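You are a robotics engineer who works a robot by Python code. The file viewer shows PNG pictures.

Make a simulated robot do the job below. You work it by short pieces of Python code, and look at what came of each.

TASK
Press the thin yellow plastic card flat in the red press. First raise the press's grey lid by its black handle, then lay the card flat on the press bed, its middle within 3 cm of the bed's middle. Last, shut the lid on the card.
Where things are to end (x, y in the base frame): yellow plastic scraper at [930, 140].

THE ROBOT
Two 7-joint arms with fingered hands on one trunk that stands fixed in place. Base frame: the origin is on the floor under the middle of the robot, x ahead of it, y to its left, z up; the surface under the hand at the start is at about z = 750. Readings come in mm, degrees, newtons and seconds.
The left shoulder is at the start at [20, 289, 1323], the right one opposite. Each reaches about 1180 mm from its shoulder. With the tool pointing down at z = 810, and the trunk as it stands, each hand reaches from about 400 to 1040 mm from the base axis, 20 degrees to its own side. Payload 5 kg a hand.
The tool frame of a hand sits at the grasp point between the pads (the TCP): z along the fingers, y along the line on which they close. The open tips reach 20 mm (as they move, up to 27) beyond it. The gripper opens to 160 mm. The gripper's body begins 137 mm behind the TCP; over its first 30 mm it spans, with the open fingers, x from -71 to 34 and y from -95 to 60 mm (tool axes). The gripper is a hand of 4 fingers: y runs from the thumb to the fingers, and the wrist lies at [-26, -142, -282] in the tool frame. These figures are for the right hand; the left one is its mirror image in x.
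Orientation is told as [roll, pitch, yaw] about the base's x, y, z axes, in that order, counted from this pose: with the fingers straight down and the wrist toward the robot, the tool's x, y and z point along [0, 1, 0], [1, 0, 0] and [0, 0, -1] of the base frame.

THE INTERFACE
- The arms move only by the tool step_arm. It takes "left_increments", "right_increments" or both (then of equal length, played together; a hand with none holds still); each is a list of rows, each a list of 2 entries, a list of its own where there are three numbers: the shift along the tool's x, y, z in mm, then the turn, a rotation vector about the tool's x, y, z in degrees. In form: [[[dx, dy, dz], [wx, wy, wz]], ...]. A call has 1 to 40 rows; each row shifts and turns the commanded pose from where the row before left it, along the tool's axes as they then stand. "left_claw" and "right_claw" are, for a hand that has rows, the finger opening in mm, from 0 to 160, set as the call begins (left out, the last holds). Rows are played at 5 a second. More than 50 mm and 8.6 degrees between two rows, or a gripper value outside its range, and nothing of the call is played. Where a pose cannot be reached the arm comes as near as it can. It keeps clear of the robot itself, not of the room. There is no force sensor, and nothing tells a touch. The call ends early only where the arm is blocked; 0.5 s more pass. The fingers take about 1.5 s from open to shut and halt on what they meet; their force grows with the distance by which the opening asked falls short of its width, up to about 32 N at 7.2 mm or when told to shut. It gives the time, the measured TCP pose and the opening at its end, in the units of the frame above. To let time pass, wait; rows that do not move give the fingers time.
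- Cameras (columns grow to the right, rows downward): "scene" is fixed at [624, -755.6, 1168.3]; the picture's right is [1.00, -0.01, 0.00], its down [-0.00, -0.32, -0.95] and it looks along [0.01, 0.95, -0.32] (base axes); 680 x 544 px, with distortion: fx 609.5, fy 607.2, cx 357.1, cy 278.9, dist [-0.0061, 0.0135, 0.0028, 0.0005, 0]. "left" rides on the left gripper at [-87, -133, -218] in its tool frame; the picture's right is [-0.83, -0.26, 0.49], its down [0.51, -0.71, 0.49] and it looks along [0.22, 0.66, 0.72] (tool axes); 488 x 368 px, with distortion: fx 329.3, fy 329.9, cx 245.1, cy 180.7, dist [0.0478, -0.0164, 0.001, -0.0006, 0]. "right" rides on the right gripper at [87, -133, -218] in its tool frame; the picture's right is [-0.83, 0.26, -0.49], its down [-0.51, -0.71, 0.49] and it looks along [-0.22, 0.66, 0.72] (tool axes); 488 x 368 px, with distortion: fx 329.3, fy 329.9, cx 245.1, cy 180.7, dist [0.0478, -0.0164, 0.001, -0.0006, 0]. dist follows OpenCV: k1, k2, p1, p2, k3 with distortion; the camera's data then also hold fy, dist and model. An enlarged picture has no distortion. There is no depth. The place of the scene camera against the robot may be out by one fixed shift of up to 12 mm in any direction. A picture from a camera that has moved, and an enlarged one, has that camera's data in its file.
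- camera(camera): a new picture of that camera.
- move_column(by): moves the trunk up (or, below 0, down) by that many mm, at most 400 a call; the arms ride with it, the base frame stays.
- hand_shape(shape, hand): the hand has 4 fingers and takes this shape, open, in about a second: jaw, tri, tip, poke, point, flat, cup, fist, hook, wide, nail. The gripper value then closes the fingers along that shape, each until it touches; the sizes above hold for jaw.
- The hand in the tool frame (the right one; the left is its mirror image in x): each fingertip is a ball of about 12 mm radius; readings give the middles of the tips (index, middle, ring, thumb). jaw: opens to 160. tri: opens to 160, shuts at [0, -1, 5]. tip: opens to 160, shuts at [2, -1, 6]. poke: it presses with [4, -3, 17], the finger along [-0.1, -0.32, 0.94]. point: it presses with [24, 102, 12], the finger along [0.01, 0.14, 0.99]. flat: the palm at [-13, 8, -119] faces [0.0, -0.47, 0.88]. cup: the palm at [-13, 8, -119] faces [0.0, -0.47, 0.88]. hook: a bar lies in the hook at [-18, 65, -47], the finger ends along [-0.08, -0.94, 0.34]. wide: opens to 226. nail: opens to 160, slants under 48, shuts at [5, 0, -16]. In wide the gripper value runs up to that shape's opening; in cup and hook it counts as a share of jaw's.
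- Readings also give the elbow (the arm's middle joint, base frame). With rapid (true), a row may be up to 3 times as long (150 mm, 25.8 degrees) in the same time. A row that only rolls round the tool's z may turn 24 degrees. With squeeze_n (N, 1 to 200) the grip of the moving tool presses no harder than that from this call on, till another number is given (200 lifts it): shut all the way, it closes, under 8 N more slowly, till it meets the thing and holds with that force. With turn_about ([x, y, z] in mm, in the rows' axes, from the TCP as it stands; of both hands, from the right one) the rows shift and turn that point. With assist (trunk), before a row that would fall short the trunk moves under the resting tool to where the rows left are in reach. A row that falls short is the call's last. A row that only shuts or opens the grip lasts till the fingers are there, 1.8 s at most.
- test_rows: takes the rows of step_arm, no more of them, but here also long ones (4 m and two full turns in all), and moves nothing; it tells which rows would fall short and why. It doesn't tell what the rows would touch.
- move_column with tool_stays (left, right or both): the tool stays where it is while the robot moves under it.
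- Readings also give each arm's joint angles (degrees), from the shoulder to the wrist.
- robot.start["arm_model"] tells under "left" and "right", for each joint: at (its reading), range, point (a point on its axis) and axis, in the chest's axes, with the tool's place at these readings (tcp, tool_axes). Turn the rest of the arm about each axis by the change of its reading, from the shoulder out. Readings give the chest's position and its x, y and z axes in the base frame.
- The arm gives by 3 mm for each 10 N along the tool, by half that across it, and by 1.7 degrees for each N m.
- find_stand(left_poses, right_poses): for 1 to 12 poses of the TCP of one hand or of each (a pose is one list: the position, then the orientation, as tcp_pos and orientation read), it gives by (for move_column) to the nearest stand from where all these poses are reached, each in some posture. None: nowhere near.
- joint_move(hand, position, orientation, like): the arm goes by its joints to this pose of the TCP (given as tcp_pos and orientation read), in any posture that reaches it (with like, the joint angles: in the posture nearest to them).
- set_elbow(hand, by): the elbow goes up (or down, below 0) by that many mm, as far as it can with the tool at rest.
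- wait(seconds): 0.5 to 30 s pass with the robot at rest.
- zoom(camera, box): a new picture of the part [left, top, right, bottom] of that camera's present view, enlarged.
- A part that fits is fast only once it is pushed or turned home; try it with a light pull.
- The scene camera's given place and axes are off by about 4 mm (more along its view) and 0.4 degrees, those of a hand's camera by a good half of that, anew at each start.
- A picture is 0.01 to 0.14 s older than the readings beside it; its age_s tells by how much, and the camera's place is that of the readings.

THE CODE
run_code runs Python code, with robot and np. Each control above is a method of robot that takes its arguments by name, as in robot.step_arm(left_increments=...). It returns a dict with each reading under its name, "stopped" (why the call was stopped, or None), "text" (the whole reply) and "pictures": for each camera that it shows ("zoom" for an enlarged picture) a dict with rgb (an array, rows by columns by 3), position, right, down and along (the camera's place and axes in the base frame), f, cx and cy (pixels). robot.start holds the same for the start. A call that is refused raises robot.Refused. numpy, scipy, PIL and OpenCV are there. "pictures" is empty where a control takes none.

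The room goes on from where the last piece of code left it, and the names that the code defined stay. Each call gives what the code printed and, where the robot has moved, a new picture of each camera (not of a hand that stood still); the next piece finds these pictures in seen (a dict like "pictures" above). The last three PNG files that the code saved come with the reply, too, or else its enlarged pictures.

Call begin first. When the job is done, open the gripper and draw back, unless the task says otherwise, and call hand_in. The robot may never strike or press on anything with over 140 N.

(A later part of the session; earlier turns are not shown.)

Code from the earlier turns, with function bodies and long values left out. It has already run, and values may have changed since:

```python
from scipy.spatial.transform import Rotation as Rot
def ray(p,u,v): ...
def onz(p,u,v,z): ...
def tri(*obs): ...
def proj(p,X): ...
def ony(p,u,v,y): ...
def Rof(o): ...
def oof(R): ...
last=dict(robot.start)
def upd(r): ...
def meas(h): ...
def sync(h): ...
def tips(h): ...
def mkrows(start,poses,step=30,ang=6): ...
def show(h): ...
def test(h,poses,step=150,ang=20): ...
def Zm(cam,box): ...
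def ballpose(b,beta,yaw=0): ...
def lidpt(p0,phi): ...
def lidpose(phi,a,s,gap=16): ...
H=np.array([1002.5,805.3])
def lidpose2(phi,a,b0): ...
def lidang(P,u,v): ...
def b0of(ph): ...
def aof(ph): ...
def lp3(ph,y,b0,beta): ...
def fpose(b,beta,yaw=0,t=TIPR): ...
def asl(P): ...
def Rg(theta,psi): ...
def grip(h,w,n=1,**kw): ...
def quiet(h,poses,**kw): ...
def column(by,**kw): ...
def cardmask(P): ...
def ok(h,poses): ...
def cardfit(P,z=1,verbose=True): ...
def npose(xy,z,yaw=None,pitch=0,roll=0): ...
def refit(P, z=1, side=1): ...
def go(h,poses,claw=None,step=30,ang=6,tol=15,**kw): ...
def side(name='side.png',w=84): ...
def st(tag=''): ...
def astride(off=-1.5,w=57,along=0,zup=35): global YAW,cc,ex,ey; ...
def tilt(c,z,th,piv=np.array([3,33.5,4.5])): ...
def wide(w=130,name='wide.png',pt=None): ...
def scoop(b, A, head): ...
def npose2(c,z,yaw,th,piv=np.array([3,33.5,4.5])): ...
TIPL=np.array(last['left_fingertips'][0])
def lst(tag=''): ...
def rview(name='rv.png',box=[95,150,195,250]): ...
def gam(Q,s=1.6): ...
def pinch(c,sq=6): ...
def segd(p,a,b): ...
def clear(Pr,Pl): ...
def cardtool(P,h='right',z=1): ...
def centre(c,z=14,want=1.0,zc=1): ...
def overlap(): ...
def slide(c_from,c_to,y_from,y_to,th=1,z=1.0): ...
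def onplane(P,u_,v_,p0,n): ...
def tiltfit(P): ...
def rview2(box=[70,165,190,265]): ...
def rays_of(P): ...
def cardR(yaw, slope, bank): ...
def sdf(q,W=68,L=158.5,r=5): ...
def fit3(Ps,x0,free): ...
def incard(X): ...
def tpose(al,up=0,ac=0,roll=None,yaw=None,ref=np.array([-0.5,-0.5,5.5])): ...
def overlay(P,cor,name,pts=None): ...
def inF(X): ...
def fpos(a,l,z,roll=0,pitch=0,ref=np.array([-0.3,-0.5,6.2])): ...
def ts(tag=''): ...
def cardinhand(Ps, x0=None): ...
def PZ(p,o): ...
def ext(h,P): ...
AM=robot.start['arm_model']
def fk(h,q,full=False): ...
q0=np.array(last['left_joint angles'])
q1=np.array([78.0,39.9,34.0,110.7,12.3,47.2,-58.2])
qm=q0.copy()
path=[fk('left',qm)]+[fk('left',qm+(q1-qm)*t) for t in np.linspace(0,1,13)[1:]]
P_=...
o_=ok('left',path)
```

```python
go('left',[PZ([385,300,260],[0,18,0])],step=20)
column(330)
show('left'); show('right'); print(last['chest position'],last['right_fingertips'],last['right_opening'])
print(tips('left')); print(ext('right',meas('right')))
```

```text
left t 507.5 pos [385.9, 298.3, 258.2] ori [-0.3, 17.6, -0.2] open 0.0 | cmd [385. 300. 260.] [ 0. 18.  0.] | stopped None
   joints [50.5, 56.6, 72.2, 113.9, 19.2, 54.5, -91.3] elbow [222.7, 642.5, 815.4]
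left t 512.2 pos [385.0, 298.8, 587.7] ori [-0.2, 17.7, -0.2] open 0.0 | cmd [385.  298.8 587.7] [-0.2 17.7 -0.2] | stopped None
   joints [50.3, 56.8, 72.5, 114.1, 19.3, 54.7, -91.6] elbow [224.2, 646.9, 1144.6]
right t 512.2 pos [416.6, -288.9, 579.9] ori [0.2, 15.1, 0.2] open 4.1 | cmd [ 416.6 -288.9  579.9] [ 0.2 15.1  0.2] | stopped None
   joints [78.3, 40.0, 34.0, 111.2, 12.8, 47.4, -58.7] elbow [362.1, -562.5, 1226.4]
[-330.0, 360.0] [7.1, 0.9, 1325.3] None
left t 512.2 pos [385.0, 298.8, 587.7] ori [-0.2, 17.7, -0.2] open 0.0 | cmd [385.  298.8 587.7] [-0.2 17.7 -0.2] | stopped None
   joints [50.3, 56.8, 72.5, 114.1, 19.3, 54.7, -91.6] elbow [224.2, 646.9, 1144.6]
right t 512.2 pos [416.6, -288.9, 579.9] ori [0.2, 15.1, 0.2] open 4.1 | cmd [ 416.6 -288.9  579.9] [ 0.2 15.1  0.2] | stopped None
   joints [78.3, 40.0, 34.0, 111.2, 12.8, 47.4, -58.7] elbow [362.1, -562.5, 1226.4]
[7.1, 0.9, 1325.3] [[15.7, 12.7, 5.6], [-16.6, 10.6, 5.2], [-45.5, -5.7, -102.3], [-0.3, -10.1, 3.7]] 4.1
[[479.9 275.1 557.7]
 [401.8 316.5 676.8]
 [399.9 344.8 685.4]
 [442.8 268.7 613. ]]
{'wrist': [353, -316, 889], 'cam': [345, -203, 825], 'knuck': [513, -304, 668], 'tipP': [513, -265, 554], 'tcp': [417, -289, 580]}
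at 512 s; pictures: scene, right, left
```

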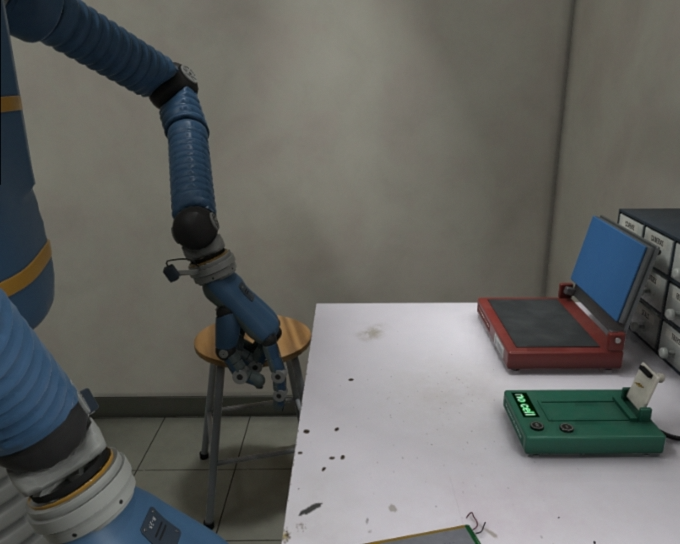

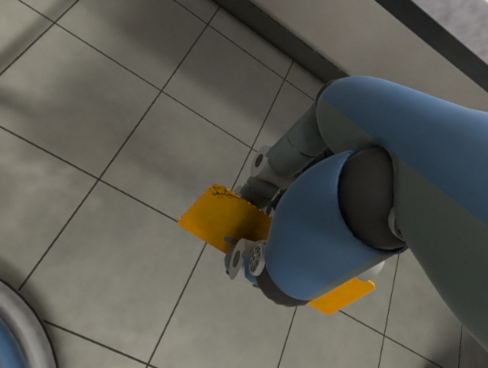

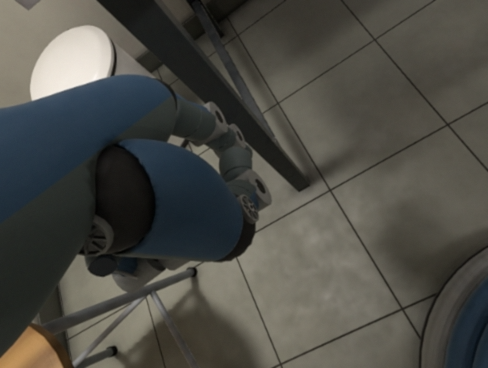

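```python
column(350)
print(last['chest position'],last['right_fingertips'],last['right_opening'])
```

```text
left t 517.2 pos [385.3, 298.9, 937.5] ori [-0.2, 17.7, -0.2] open 0.0 | cmd [385.3 298.9 937.5] [-0.2 17.7 -0.2] | stopped None
   joints [50.0, 56.7, 72.6, 114.1, 19.0, 54.8, -91.4] elbow [223.1, 645.2, 1495.1]
right t 517.2 pos [417.2, -288.2, 929.3] ori [0.2, 15.1, 0.2] open 2.7 | cmd [ 417.2 -288.2  929.3] [ 0.2 15.1  0.2] | stopped None
   joints [77.9, 40.1, 34.1, 111.1, 12.5, 47.5, -58.6] elbow [361.1, -563.3, 1575.3]
[-680.0, 10.0] [9.7, 1.2, 1677.2] None
[9.7, 1.2, 1677.2] [[15.7, 12.7, 5.6], [-15.6, 10.6, 4.7], [-45.5, -5.7, -102.3], [-0.3, -10.1, 3.7]] 2.7
at 517 s; pictures: scene, right, left
```

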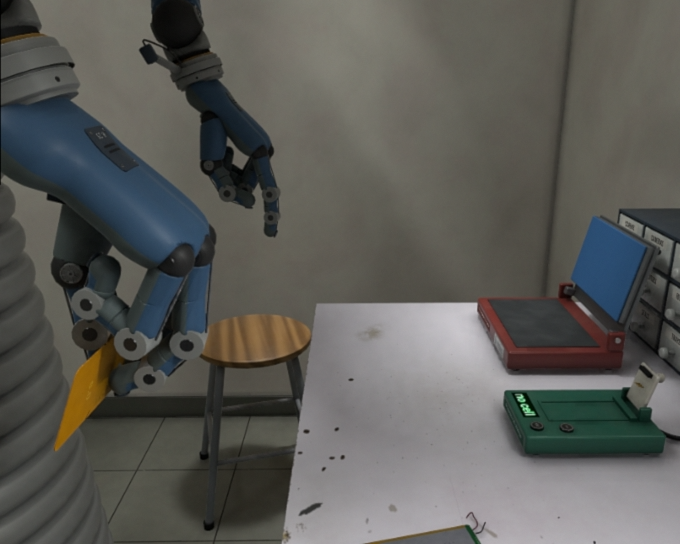

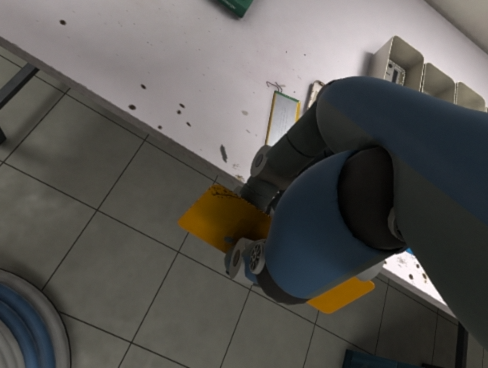

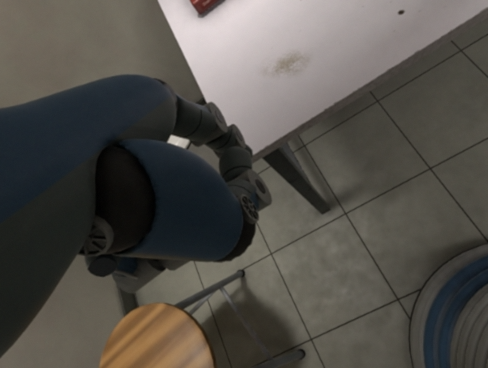

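```python
go('right',[PZ([640,-170,950],[0,0,0])],step=25,ang=4)
go('left',[PZ([590,400,1000],[0,0,0])],step=30,ang=5)
r=upd(robot.move_column(by=-350,tool_stays='both')); print(r['text'][:300]); sync('left'); sync('right'); show('left'); show('right'); print(last['chest position'])
for pit in (0,-10,-15,-20,-30,-40):
    t=robot.find_stand(right_poses=[[[950,165,812],[0,pit,0]],[[900,165,812],[0,pit,0]],[[900,165,880],[0,pit,0]]])
    print(pit,t['text'][:150])
```

```text
right t 520.3 pos [641.4, -169.4, 952.0] ori [-0.1, 0.0, 0.0] open 2.6 | cmd [ 640. -170.  950.] [0. 0. 0.] | stopped None
   joints [77.7, 23.5, 42.8, 91.6, 16.5, 48.5, -57.5] elbow [424.1, -444.4, 1562.6]
left t 522.7 pos [588.2, 399.9, 1000.4] ori [0.0, 0.5, 0.1] open 0.0 | cmd [ 590.  400. 1000.] [0. 0. 0.] | stopped None
   joints [57.7, 61.8, 76.5, 103.5, 13.7, 40.9, -94.0] elbow [218.6, 664.8, 1539.4]
time: 528.3
left_tcp_pos: [589.4, 400.7, 1001.3]
left_orientation: [-0.1, 0.2, 0.1]
left_opening: 0.0
left_shape: point
left_fingertips: [[-23.4, 99.6, -0.2], [17.4, -11.1, -90.0], [45.7, -15.7, -97.7], [-30.0, 47.5, -41.6]]
left_joint angles: [86.5, 77.7, 87.5, 127.7, 54.5, 63.7, -121.1]
left_elbow
left t 528.3 pos [589.4, 400.7, 1001.3] ori [-0.1, 0.2, 0.1] open 0.0 | cmd [ 589.4  400.7 1001.3] [-0.1  0.2  0.1] | stopped None
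   joints [86.5, 77.7, 87.5, 127.7, 54.5, 63.7, -121.1] elbow [151.1, 719.2, 1322.7]
right t 528.3 pos [641.3, -169.6, 952.4] ori [0.2, -0.3, 0.1] open 2.6 | cmd [ 641.3 -169.6  952.4] [ 0.2 -0.3  0.1] | stopped None
   joints [116.4, 33.4, 44.2, 120.7, 48.4, 53.9, -74.6] elbow [378.2, -515.4, 1481.6]
[8.3, 1.4, 1328.5]
Traceback (most recent call last):
  File "code127", line 6, in <module>
    t=robot.find_stand(right_poses=[[[950,165,812],[0,pit,0]],[[900,165,812],[0,pit,0]],[[900,165,880],[0,pit,0]]])
Refused: a pose must be a list of 6 entries
at 528 s; pictures: scene, right, left
```

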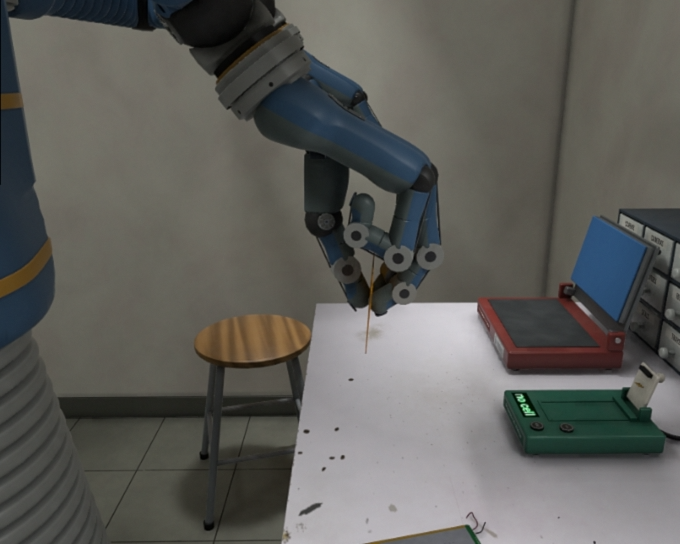

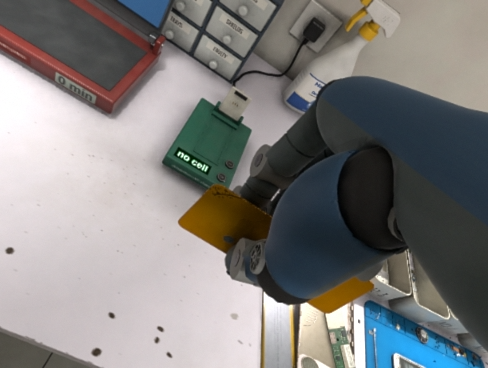

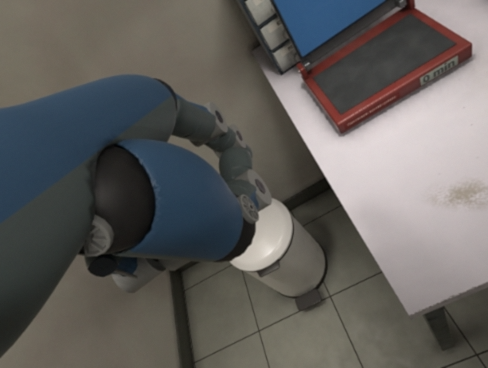

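```python
for pit in (0,-10,-15,-20,-30,-40):
    t=robot.find_stand(right_poses=[[950,165,812,0,pit,0],[900,165,812,0,pit,0],[900,165,880,0,pit,0]])
    print(pit,t['text'][:150])
ZS=Zm('scene',[300,190,460,370]); ZS2=Zm('scene',[465,270,635,390]); ZL=Zm('left',[290,0,480,143])
```

```text
0 by: None
-10 by: None
-15 by: None
-20 by: -300.0
-30 by: -300.0
-40 by: -300.0
at 528 s; pictures: scene, 1161_zoom.png, 1162_zoom.png, 1163_zoom.png
```

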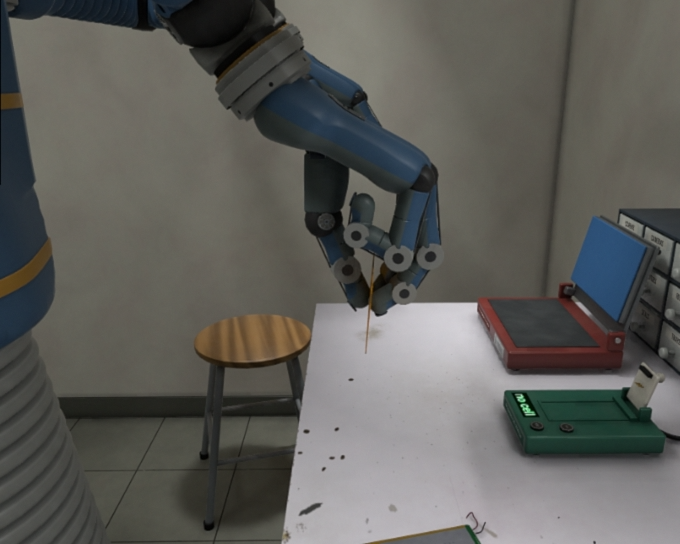

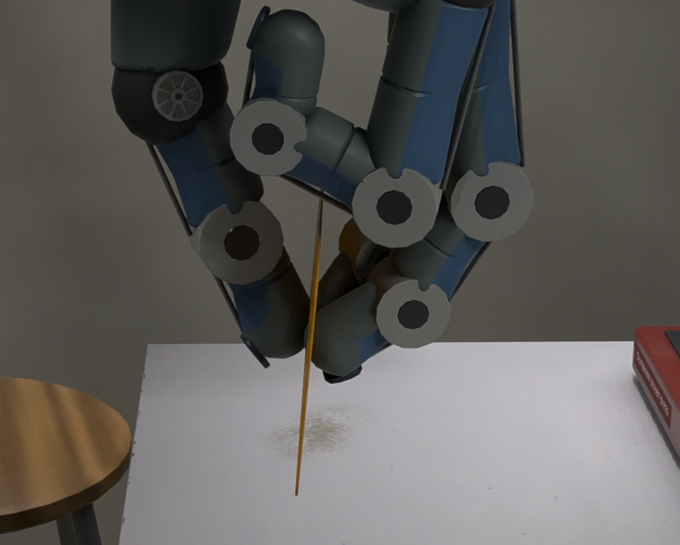

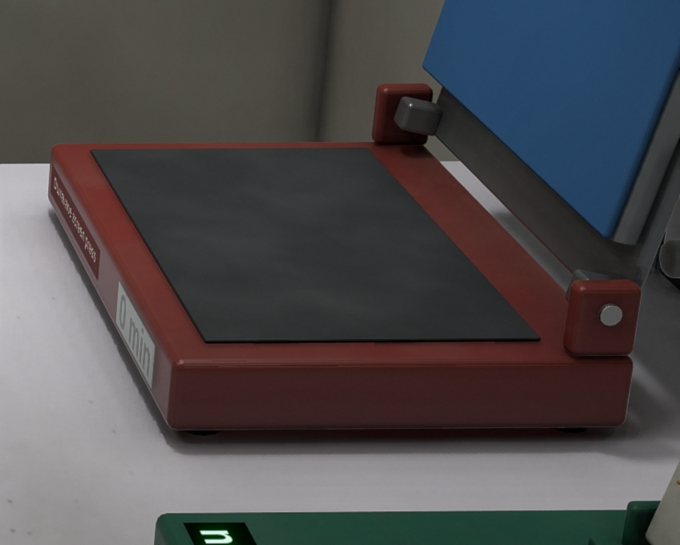

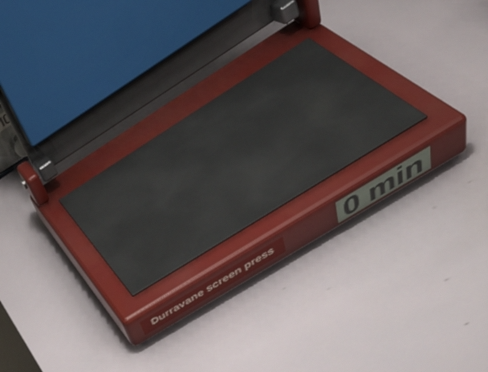

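```python
bc=[]
for a1,a2 in (((90,150),(133,296)),((369,148),(59,201)),((540,339),(311,39)),((205,341),(427,117))):
    X,e_=tri((ZS2,*a1),(ZL,*a2)); bc.append(X); print(X,e_,onz(ZL,*a2,788),onz(ZS2,*a1,790))
bc=np.array(bc); print(bc.mean(0))
for yw in (0,4,8):
  for pit in (-15,-20,-25,-30):
    t=robot.find_stand(right_poses=[[950,163,812,0,pit,yw],[900,163,812,0,pit,yw],[900,163,860,0,pit,yw]])
    print(yw,pit,t['text'][:150])
```

```text
[861.  243.8 790. ] [1.5 1.5] [860.9 243.5 788. ] [862.7 246.6 790. ]
[983.8 244.1 789.9] [2. 2.] [983.1 244.  788. ] [986.4 248.  790. ]
[982.4  46.6 790. ] [2.1 2.1] [981.5  46.2 788. ] [985.4  50.2 790. ]
[861.1  47.4 789.9] [1.5 1.5] [860.8  46.7 788. ] [862.8  49.6 790. ]
[922.1 145.5 790. ]
0 -15 by: None
0 -20 by: -300.0
0 -25 by: -300.0
0 -30 by: -300.0
4 -15 by: None
4 -20 by: -200.0
4 -25 by: -300.0
4 -30 by: -300.0
8 -15 by: None
8 -20 by: -200.0
8 -25 by: -300.0
8 -30 by: -300.0
at 528 s; pictures: scene
```

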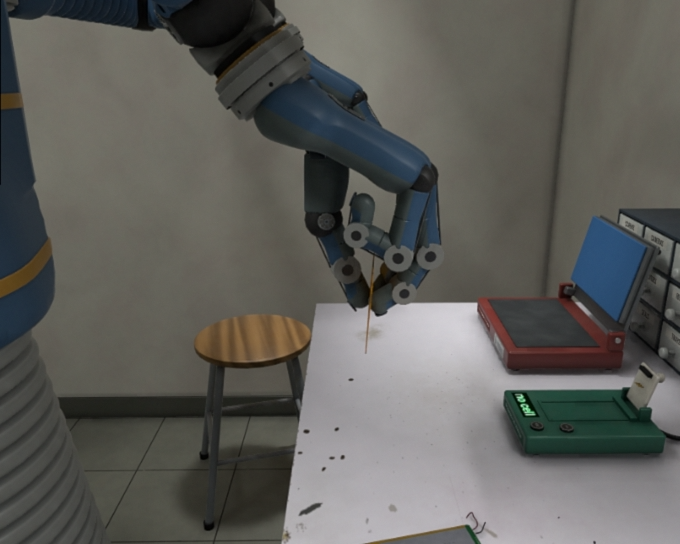

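```python
print('foam corner',tri((ZS2,422,66),(ZL,33,146)), ony(ZS2,612,238,48))
go('left',[PZ([640,400,960],[0,-10,0])],step=25,ang=5)
go('right',[PZ([720,-60,930],[0,-22,0])],step=25,ang=4)
r=upd(robot.move_column(by=-280,tool_stays='both')); print(r['stopped']); sync('left'); sync('right'); show('left'); show('right'); print(last['chest position'])
LOW=np.array([-22,0.0,23.6])   # middle of the card's low edge in the tool frame
def lay(x,y,z,pit=-22,yaw=0,roll=0):
    R=Rof([roll,pit,yaw]); return (np.array([x,y,z],float)-R@LOW,R)
for pit in (-18,-20,-22,-25):
    o_=ok('right',[lay(800,60,880,pit),lay(880,142,850,pit),lay(945,142,815,pit),lay(957,142,790,pit)]); print(pit,lay(957,142,790,pit)[0],o_[0],o_[1][:260])
```

```text
foam corner (array([1002.5,  241.6,  829.4]), array([1.2, 1.2])) [1005.2   48.   830.6]
left t 530.3 pos [637.5, 398.4, 957.0] ori [0.1, -10.0, 0.1] open 0.0 | cmd [640. 400. 960.] [  0. -10.   0.] | stopped None
   joints [80.4, 75.9, 83.7, 125.7, 33.9, 54.4, -109.9] elbow [158.5, 713.5, 1299.6]
right t 532.3 pos [718.8, -59.1, 928.6] ori [-0.3, -21.7, 0.0] open 2.6 | cmd [720. -60. 930.] [  0. -22.   0.] | stopped None
   joints [103.2, 18.6, 48.1, 113.4, 22.6, 71.9, -54.6] elbow [445.7, -407.1, 1407.3]
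None
left t 537.1 pos [637.3, 398.4, 957.2] ori [0.0, -10.0, 0.2] open 0.0 | cmd [637.3 398.4 957.2] [  0.  -10.    0.2] | stopped None
   joints [102.8, 74.1, 99.9, 123.3, 68.8, 76.0, -129.0] elbow [170.2, 706.4, 1089.3]
right t 537.1 pos [719.1, -61.3, 928.4] ori [-0.2, -21.7, 0.0] open 2.3 | cmd [719.1 -61.3 928.4] [ -0.2 -21.7   0. ] | stopped None
   joints [128.5, 25.5, 59.3, 117.6, 52.3, 66.9, -74.6] elbow [357.6, -455.0, 1297.7]
[7.0, 2.2, 1051.0]
-18 [949.7 164.  812.4] True every row is in reach
right fingertips at the last pose, as now bent (base frame): [[965.0, 178.0, 811.0], [962.0, 147.0, 811.0], [912.0, 118.0, 909.0], [942.0, 163.0, 807.0]]
-20 [948.9 164.  812.2] True every row is in reach
right fingertips at the last pose, as now bent (base frame): [[964.0, 178.0, 811.0], [962.0, 147.0, 811.0], [908.0, 118.0, 907.0], [941.0, 163.0, 806.0]]
-22 [948.2 164.  811.9] True every row is in reach
right fingertips at the last pose, as now bent (base frame): [[963.0, 178.0, 811.0], [961.0, 147.0, 812.0], [904.0, 118.0, 905.0], [941.0, 163.0, 806.0]]
-25 [947.  164.  811.4] True every row is in reach
right fingertips at the last pose, as now bent (base frame): [[962.0, 178.0, 812.0], [960.0, 147.0, 812.0], [898.0, 118.0, 902.0], [940.0, 163.0, 805.0]]
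at 537 s; pictures: scene, right, left
```

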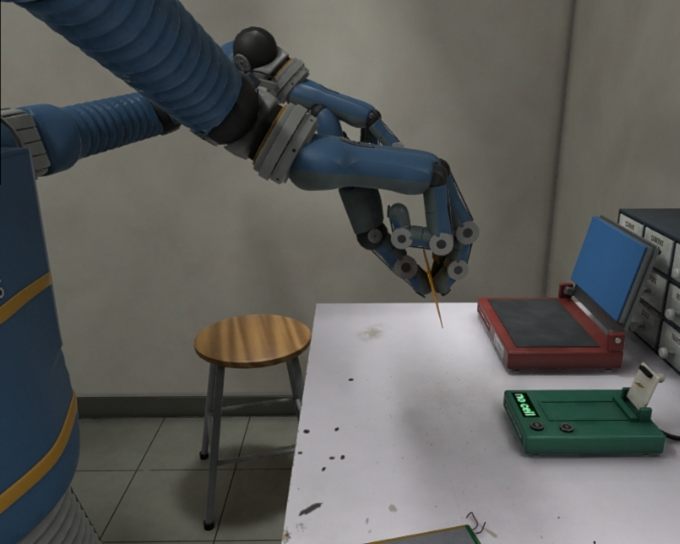

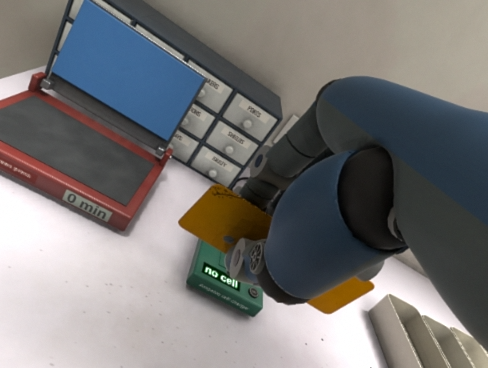

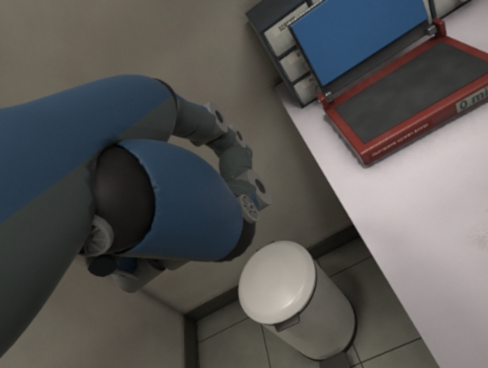

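```python
go('left',[PZ([630,460,950],[0,-10,-22])],step=25,ang=5)
PIT=-18
go('right',[lay(800,60,880,PIT),lay(880,142,850,PIT),lay(935,142,810,PIT)],step=20,ang=4)
print(tips('right'))
ZS=Zm('scene',[465,230,665,390]); ZL=Zm('left',[200,0,488,217]); ZR=Zm('right',[130,150,400,354])
xh,e_,C_=cardinhand([ZR,ZL,ZS],[-22,2,-10,0,0,0.]); print(xh,round(e_,2)); print(C_[[1,2,5,6,9,10,13,14]])
```

```text
left t 538.7 pos [631.0, 461.5, 952.4] ori [0.2, -9.7, -22.5] open 0.0 | cmd [630. 460. 950.] [  0. -10. -22.] | stopped None
   joints [101.2, 82.6, 99.6, 112.5, 91.7, 62.0, -170.4] elbow [108.8, 727.8, 1072.0]
right t 543.9 pos [927.3, 162.0, 831.0] ori [0.1, -18.2, -0.2] open 2.3 | cmd [927.7 164.  832.4] [  0. -18.   0.] | stopped None
   joints [105.8, -9.5, 60.9, 54.5, 63.9, 53.4, -96.3] elbow [440.8, -185.6, 1150.7]
[[940.4 177.3 828.8]
 [939.4 146.3 829.5]
 [889.8 116.5 926.3]
 [918.9 161.7 824.3]]
[-23.2  -0.1 -12.8   3.4   3.    2.7] 1.73
[[933.9 218.8 817.8]
 [934.2 217.4 816.3]
 [929.   63.8 806.1]
 [928.6  62.3 807.4]
 [912.4  58.8 868.4]
 [912.   60.2 869.9]
 [917.2 213.7 880.1]
 [917.6 215.3 878.7]]
at 544 s; pictures: scene, right, left, 1192_zoom.png, 1193_zoom.png, 1194_zoom.png
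```

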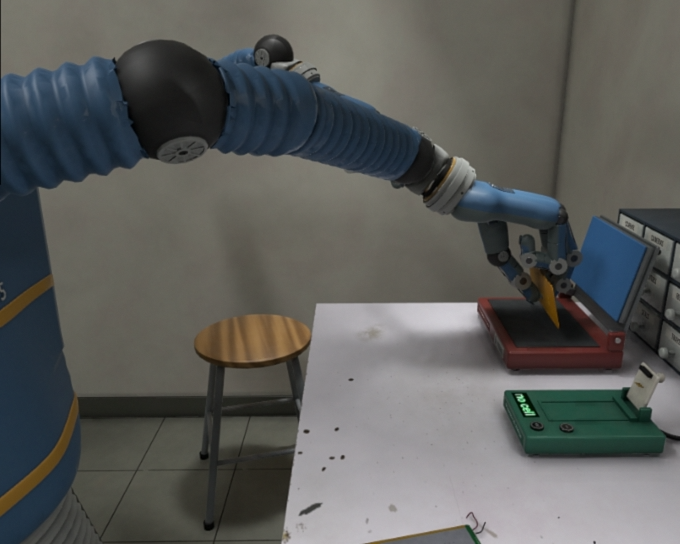

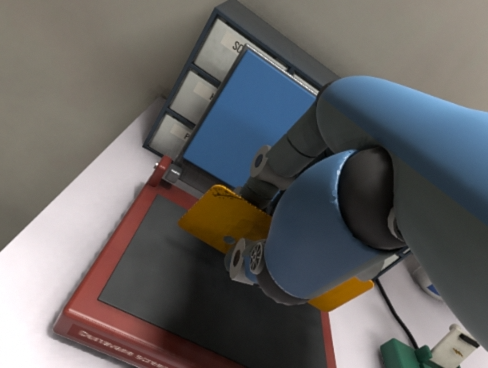

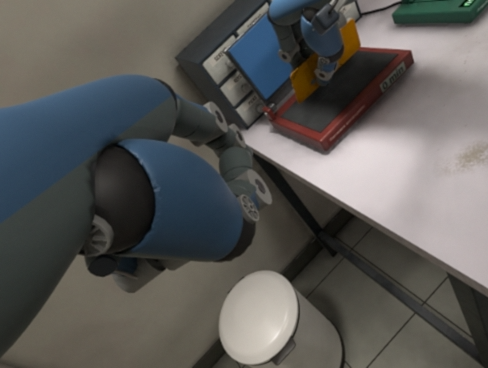

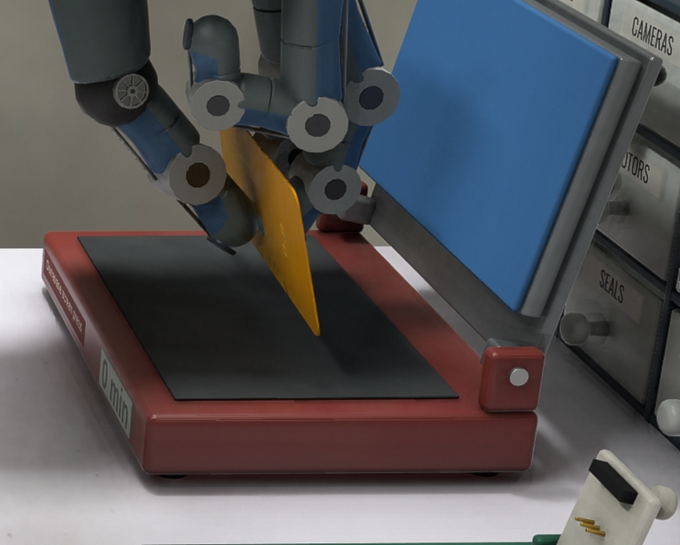

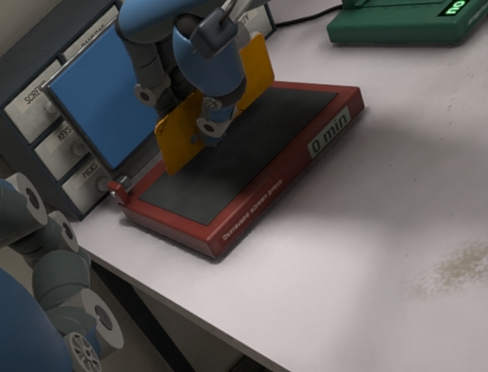

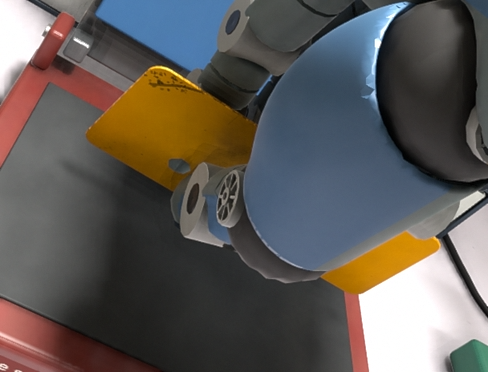

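```python
A1=tri((ZR,86,139),(ZL,168,176)); A2=tri((ZS,319,336),(ZR,355,294),(ZL,275,83)); print(A1,A2)
print(tri((ZS,319,336),(ZR,355,294)),tri((ZS,319,336),(ZL,275,83)),tri((ZR,355,294),(ZL,275,83)))
print('bed corners via ZR',onz(ZR,47,83,789),tri((ZR,47,83),(ZL,133,199)))
p,R=meas('right'); print((A1[0]-p)@R,(A2[0]-p)@R)
# low edge on the pinch plane, from the right camera alone
for uv in ((92,144),(130,168),(170,191),(330,281),(350,292)):
    X=onplane(ZR,*uv,p+R@np.array([0,0,5.]),R[:,1]); print(uv,(X-p)@R,X)
```

```text
(array([945. , 215.4, 804.8]), array([0.7, 0.7])) (array([926.9,  64.5, 810.9]), array([1.7, 4.1, 5.7]))
(array([928.6,  65.7, 813. ]), array([1.2, 1.2])) (array([925. ,  64. , 809.8]), array([3.6, 3.6])) (array([978.9,  19.5, 768. ]), array([0., 0.]))
bed corners via ZR [987.2 243.4 789. ] (array([1000.2,  243.2,  778.6]), array([0.2, 0.2]))
[53.4  8.4 30.5] [-97.5  -6.4  18.9]
(92, 144) [52.3  0.  15.8] [932.4 214.4 816.1]
(130, 168) [31.9  0.  18.4] [933.1 193.9 813.6]
(170, 191) [10.2  0.  19.5] [933.4 172.2 812.5]
(330, 281) [-84.9   0.   22.6] [934.1  77.1 809.4]
(350, 292) [-97.8   0.   22.8] [934.1  64.2 809.1]
at 544 s; pictures: none, as the robot has not moved
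```

```python
RB=Rof([-2,-18,1.5])
def thp(b,w=0,R=None):
    R=RB if R is None else R
    return (np.array(b,float)-R@np.array([-0.3,-(10.1 if w<=0 else 12.6+w/2),4.2]),R)
go('right',[thp([938,165,818]),thp([939,165,806])],step=6,ang=2)
print(tips('right')[[0,1,3]]); st()
ZS=Zm('scene',[465,230,665,390]); ZL=Zm('left',[240,0,440,151]); ZR=Zm('right',[130,150,400,354])
```

```text
right t 545.9 pos [948.6, 164.7, 811.0] ori [-2.0, -18.2, 1.3] open 2.3 | cmd [947.3 165.7 813.1] [ -2.  -18.    1.5] | stopped None
   joints [102.3, -12.7, 60.2, 46.1, 65.3, 51.4, -102.4] elbow [443.1, -163.4, 1121.9]
[[961.5 180.1 808.3]
 [961.  149.1 810.1]
 [940.2 164.1 804.3]]
 z 811.0 dTCP [ 1.3 -1.  -2.1] [-2.0, -18.2, 1.3] [15.3, 11.7, 6.2] [-0.3, -10.1, 3.7] ring -102.3 open 2.3
at 546 s; pictures: scene, right, 1198_zoom.png, 1199_zoom.png, 1200_zoom.png
```

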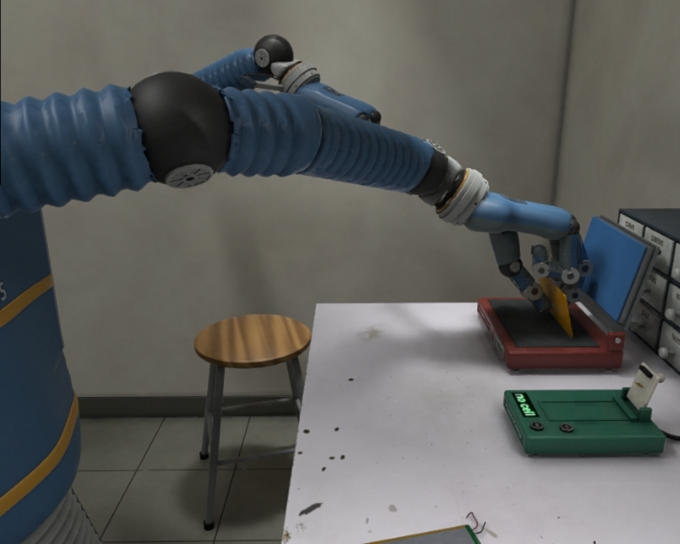

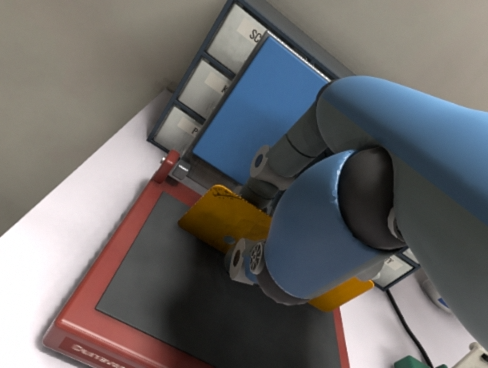

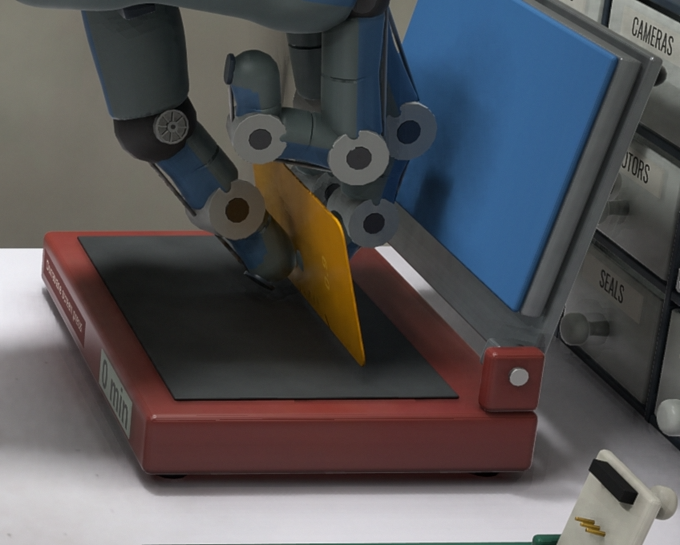

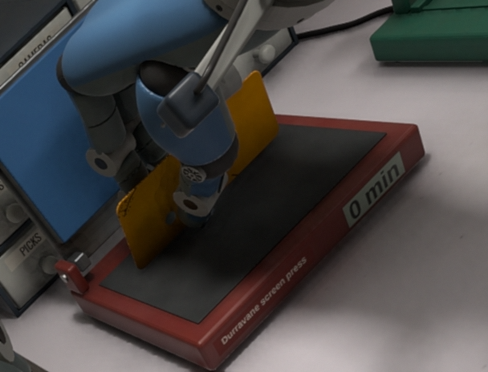

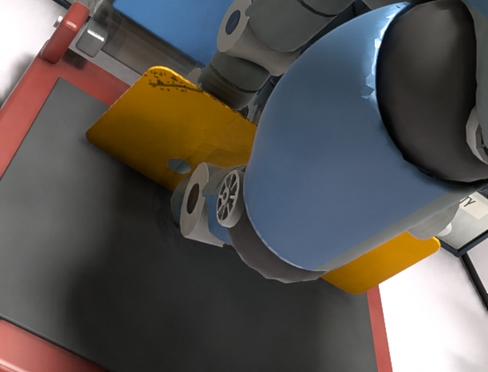

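```python
def thx(w): return 962-(25+w)*np.cos(np.radians(18))
for w_ in (6,14,22,30):
    go('right',[thp([thx(w_),165,806],w_)],claw=w_,step=10,ang=2); print(w_,tips('right')[[0,1,3]].tolist())
ZS=Zm('scene',[465,230,665,390]); ZL=Zm('left',[240,0,440,151]); ZR=Zm('right',[130,150,400,354])
```

```text
right t 547.4 pos [947.1, 164.7, 813.9] ori [-2.0, -18.3, 1.3] open 6.4 | cmd [946.  165.8 814.8] [ -2.  -18.    1.5] | stopped None
   joints [102.7, -12.4, 60.2, 47.0, 65.2, 51.6, -101.9] elbow [439.8, -166.2, 1127.0]
6 [[961.8500056880898, 179.63752008567704, 812.5554458392041], [961.7399355676725, 148.30414568793964, 812.1713450453924], [935.6174668029406, 163.6349457350383, 806.9633516168747]]
right t 548.2 pos [944.6, 165.4, 814.8] ori [-2.0, -18.3, 1.3] open 14.2 | cmd [942.2 165.9 816. ] [ -2.  -18.    1.5] | stopped None
   joints [103.2, -12.1, 60.1, 48.4, 64.9, 52.0, -101.0] elbow [442.8, -166.6, 1129.9]
14 [[963.2357891385712, 180.9255249114796, 814.7262476730074], [964.5389014283151, 150.64481332511534, 815.4121078509901], [927.4177358217037, 164.48455009384332, 805.3373497805028]]
right t 549.1 pos [939.2, 164.2, 817.2] ori [-2.0, -18.3, 1.3] open 23.0 | cmd [938.4 166.  817.3] [ -2.  -18.    1.5] | stopped None
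   joints [103.7, -11.7, 60.0, 49.6, 64.6, 52.3, -100.2] elbow [445.0, -169.9, 1133.3]
22 [[963.2199648379833, 179.34090319069136, 818.7114032394294], [963.7840297622965, 150.0500500969289, 819.3341036495673], [916.2765717365733, 164.34686091113105, 805.5924650108515]]
right t 549.6 pos [935.9, 165.2, 819.7] ori [-2.0, -18.4, 1.2] open 30.7 | cmd [934.6 166.1 818.5] [ -2.  -18.    1.5] | stopped None
   joints [104.1, -11.5, 60.0, 50.7, 64.4, 52.6, -99.4] elbow [440.5, -170.4, 1140.3]
30 [[962.1848731370316, 180.73871028590725, 821.7769994753958], [964.3451361118659, 151.1095054821579, 823.8027059144033], [909.9208733586614, 162.98884545424198, 806.0440205577166]]
at 550 s; pictures: scene, right, 1210_zoom.png, 1211_zoom.png, 1212_zoom.png
```

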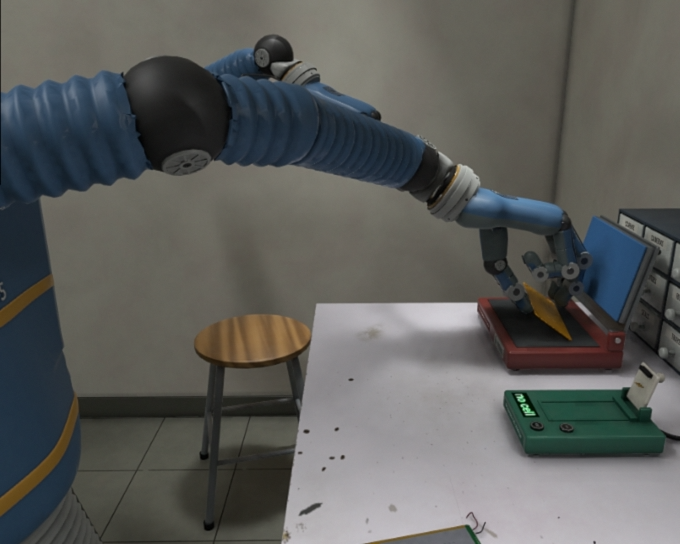

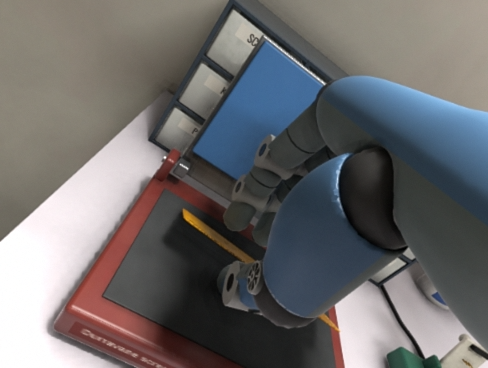

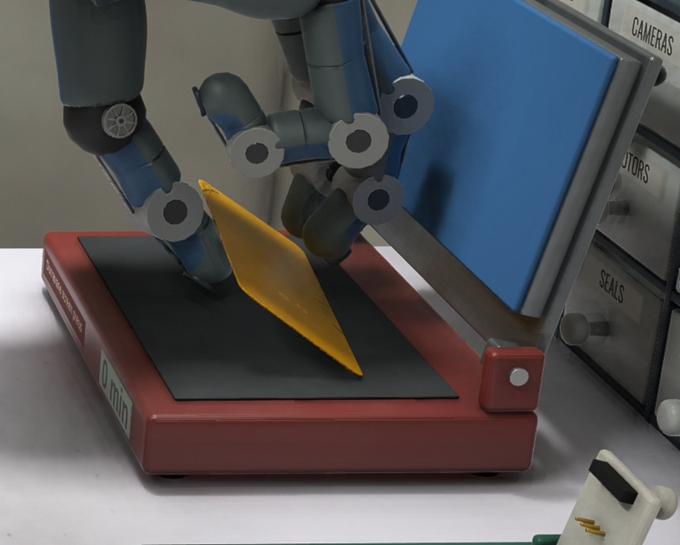

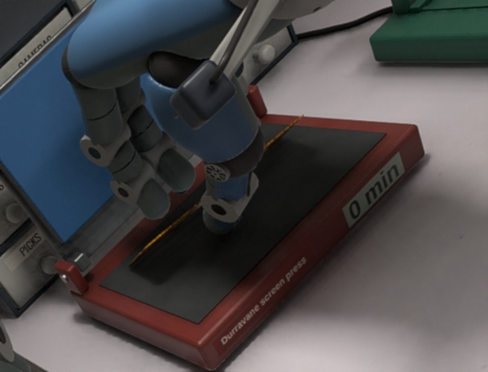

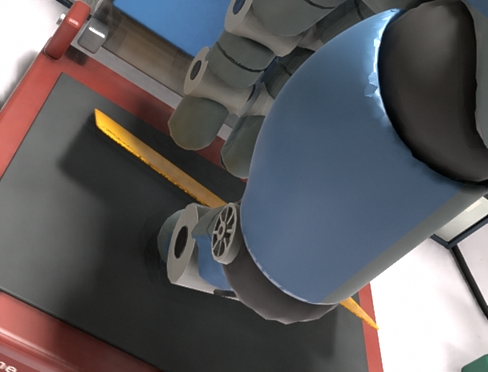

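```python
print(onz(ZS,361,377,790),onz(ZR,99,127,789.5),onz(ZL,132,266,789.5))
for w_ in (38,46,54):
    go('right',[thp([thx(w_),165,805],w_)],claw=w_,step=10,ang=2); print(w_,tips('right')[[0,1,3]])
ZS=Zm('scene',[465,230,665,390]); ZL=Zm('left',[240,0,440,151]); ZR=Zm('right',[130,150,400,354])
```

```text
[950.5  71.2 790. ] [964.4 215.1 789.5] [963.5 219.9 789.5]
right t 550.2 pos [931.8, 163.8, 818.9] ori [-2.0, -18.4, 1.2] open 39.2 | cmd [930.8 166.2 818.7] [ -2.  -18.    1.5] | stopped None
   joints [104.5, -11.1, 59.9, 52.0, 64.1, 52.8, -98.4] elbow [443.1, -174.6, 1142.0]
38 [[964.  179.9 822.4]
 [963.9 148.9 823.5]
 [903.  162.6 805.5]]
right t 550.9 pos [928.3, 164.1, 820.0] ori [-1.9, -18.2, 1.3] open 47.2 | cmd [927.  166.3 820. ] [ -2.  -18.    1.5] | stopped None
   joints [105.1, -10.7, 59.9, 53.3, 63.9, 53.2, -97.8] elbow [443.5, -177.6, 1144.6]
46 [[963.5 180.1 824.7]
 [963.2 150.2 826.1]
 [893.7 162.3 804.7]]
right t 551.5 pos [924.2, 162.7, 822.0] ori [-2.0, -18.4, 1.2] open 54.4 | cmd [923.2 166.4 821.2] [ -2.  -18.    1.5] | stopped None
   joints [105.4, -10.4, 59.8, 54.4, 63.7, 53.5, -97.0] elbow [442.1, -181.7, 1149.8]
54 [[963.4 177.4 828.2]
 [964.  148.2 828.6]
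 [887.3 161.3 805.9]]
at 551 s; pictures: scene, right, 1220_zoom.png, 1221_zoom.png, 1222_zoom.png
```

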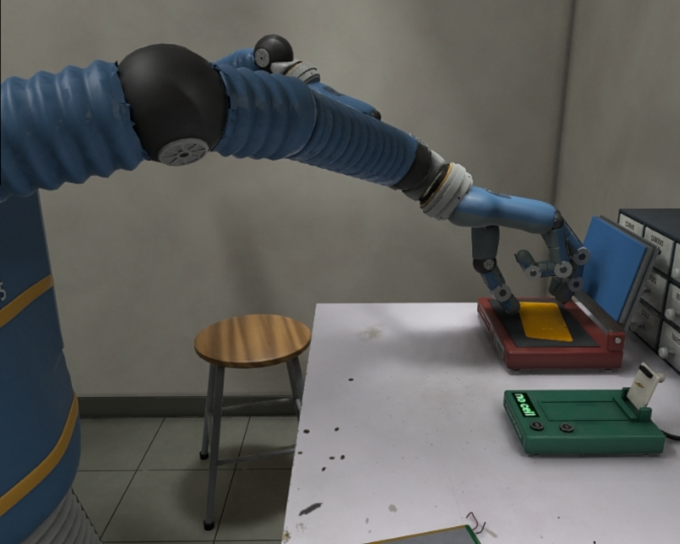

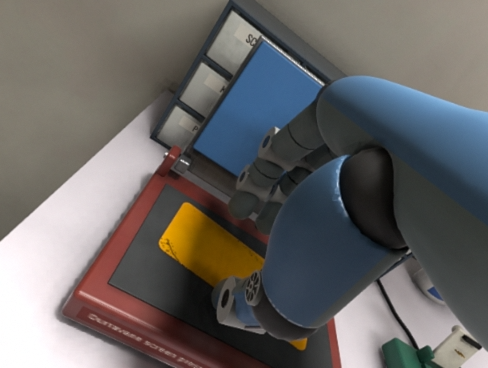

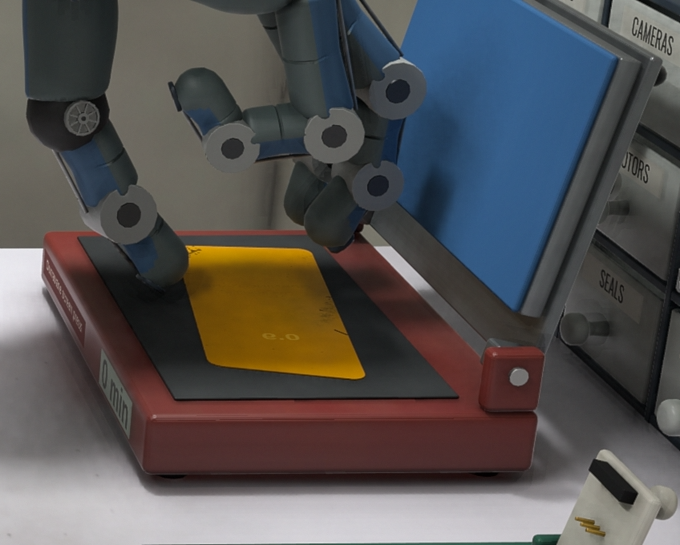

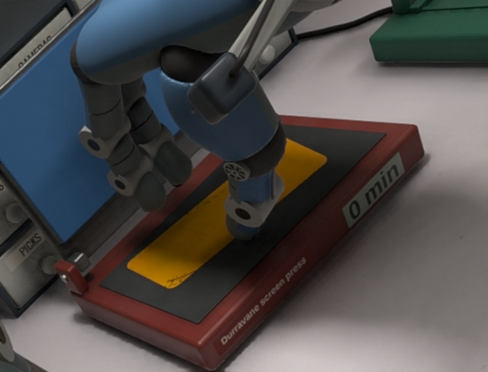

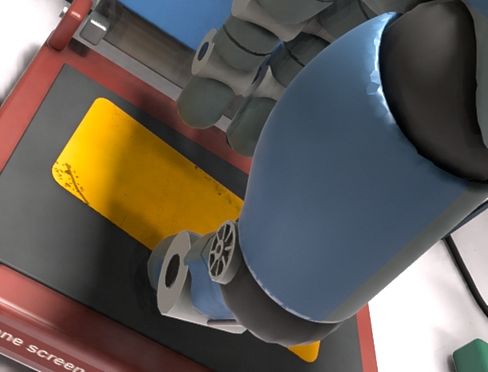

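```python
go('right',[thp([870,165,805.5],54),thp([860,163,850],54),thp([760,60,900],54)],step=12,ang=2)
ZS=Zm('scene',[465,270,635,390]); ZL=Zm('left',[260,30,430,158]); PRn=robot.camera(camera='right')['pictures']['right']
for P_,nm,zz in ((ZS,'scene',791),(ZL,'left',790),(PRn,'right',790)):
    print(nm,end=' '); cardfit(P_,zz)
```

```text
right t 555.8 pos [798.2, 61.1, 914.9] ori [-1.8, -18.3, 1.2] open 54.9 | cmd [796.3  61.4 916.2] [ -2.  -18.    1.5] | stopped None
   joints [121.7, 8.7, 62.6, 93.3, 61.3, 63.5, -84.3] elbow [407.5, -328.1, 1269.2]
scene card centre 930.9 151.5  size 162.2 x 68.8  axis 81.0
left card centre 925.3 148.8  size 160.7 x 70.8  axis 81.2
right card centre 935.0 146.9  size 160.4 x 71.6  axis 81.0
at 556 s; pictures: scene, right, 1226_zoom.png, 1227_zoom.png
```

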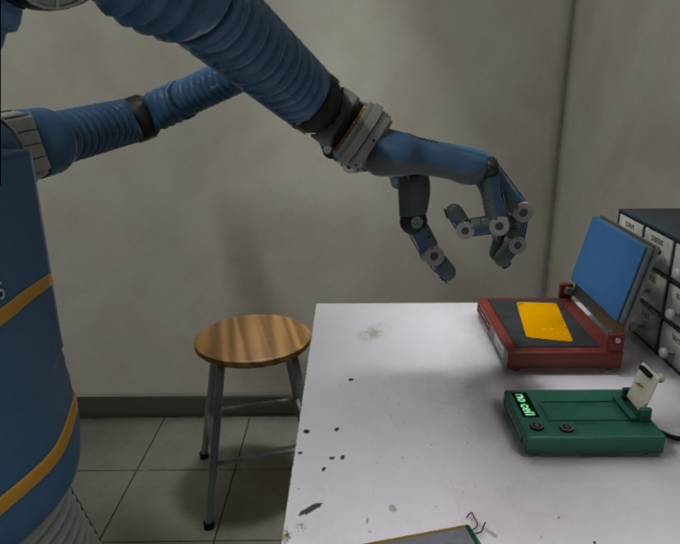

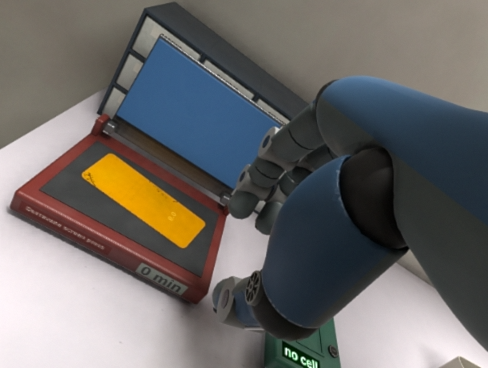

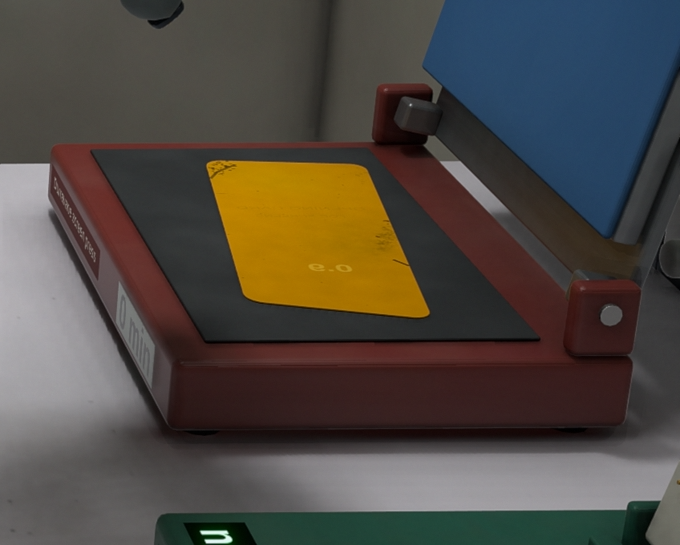

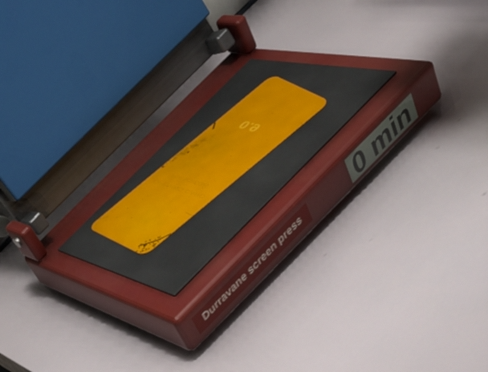

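```python
go('right',[PZ([660,-250,980],[0,-10,0])],step=30,ang=5)
go('left',[PZ([640,380,1000],[0,-10,0])],step=25,ang=5)
r=upd(robot.move_column(by=1322.5-last['chest position'][2],tool_stays='both')); print(r['stopped']); sync('left'); sync('right'); show('left'); show('right'); print(last['chest position'])
print(TIPL, H)
```

```text
right t 558.9 pos [658.6, -248.6, 978.1] ori [0.2, -10.4, -0.1] open 54.9 | cmd [ 660. -250.  980.] [  0. -10.   0.] | stopped None
   joints [139.7, 51.3, 57.5, 122.0, 73.5, 63.4, -105.5] elbow [230.2, -621.2, 1268.0]
left t 560.6 pos [638.4, 380.8, 1000.9] ori [0.0, -10.3, 0.2] open 0.0 | cmd [ 640.  380. 1000.] [  0. -10.   0.] | stopped None
   joints [109.5, 70.3, 98.7, 120.4, 72.7, 79.6, -128.9] elbow [189.8, 698.6, 1107.9]
None
left t 565.2 pos [640.6, 380.2, 999.2] ori [0.1, -10.1, -0.1] open 0.0 | cmd [640.6 380.2 999.2] [  0.1 -10.1  -0.1] | stopped None
   joints [87.1, 74.9, 83.5, 127.4, 40.0, 58.5, -111.7] elbow [170.5, 710.2, 1311.3]
right t 565.2 pos [658.9, -250.7, 978.5] ori [0.1, -10.3, 0.0] open 54.9 | cmd [ 658.9 -250.7  978.5] [  0.1 -10.3   0. ] | stopped None
   joints [113.6, 49.8, 48.4, 126.6, 33.8, 58.9, -79.9] elbow [314.4, -613.3, 1424.4]
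[7.2, 0.7, 1321.3]
[-22.5  99.6   0. ] [1002.5  805.3]
at 565 s; pictures: scene, right, left
```

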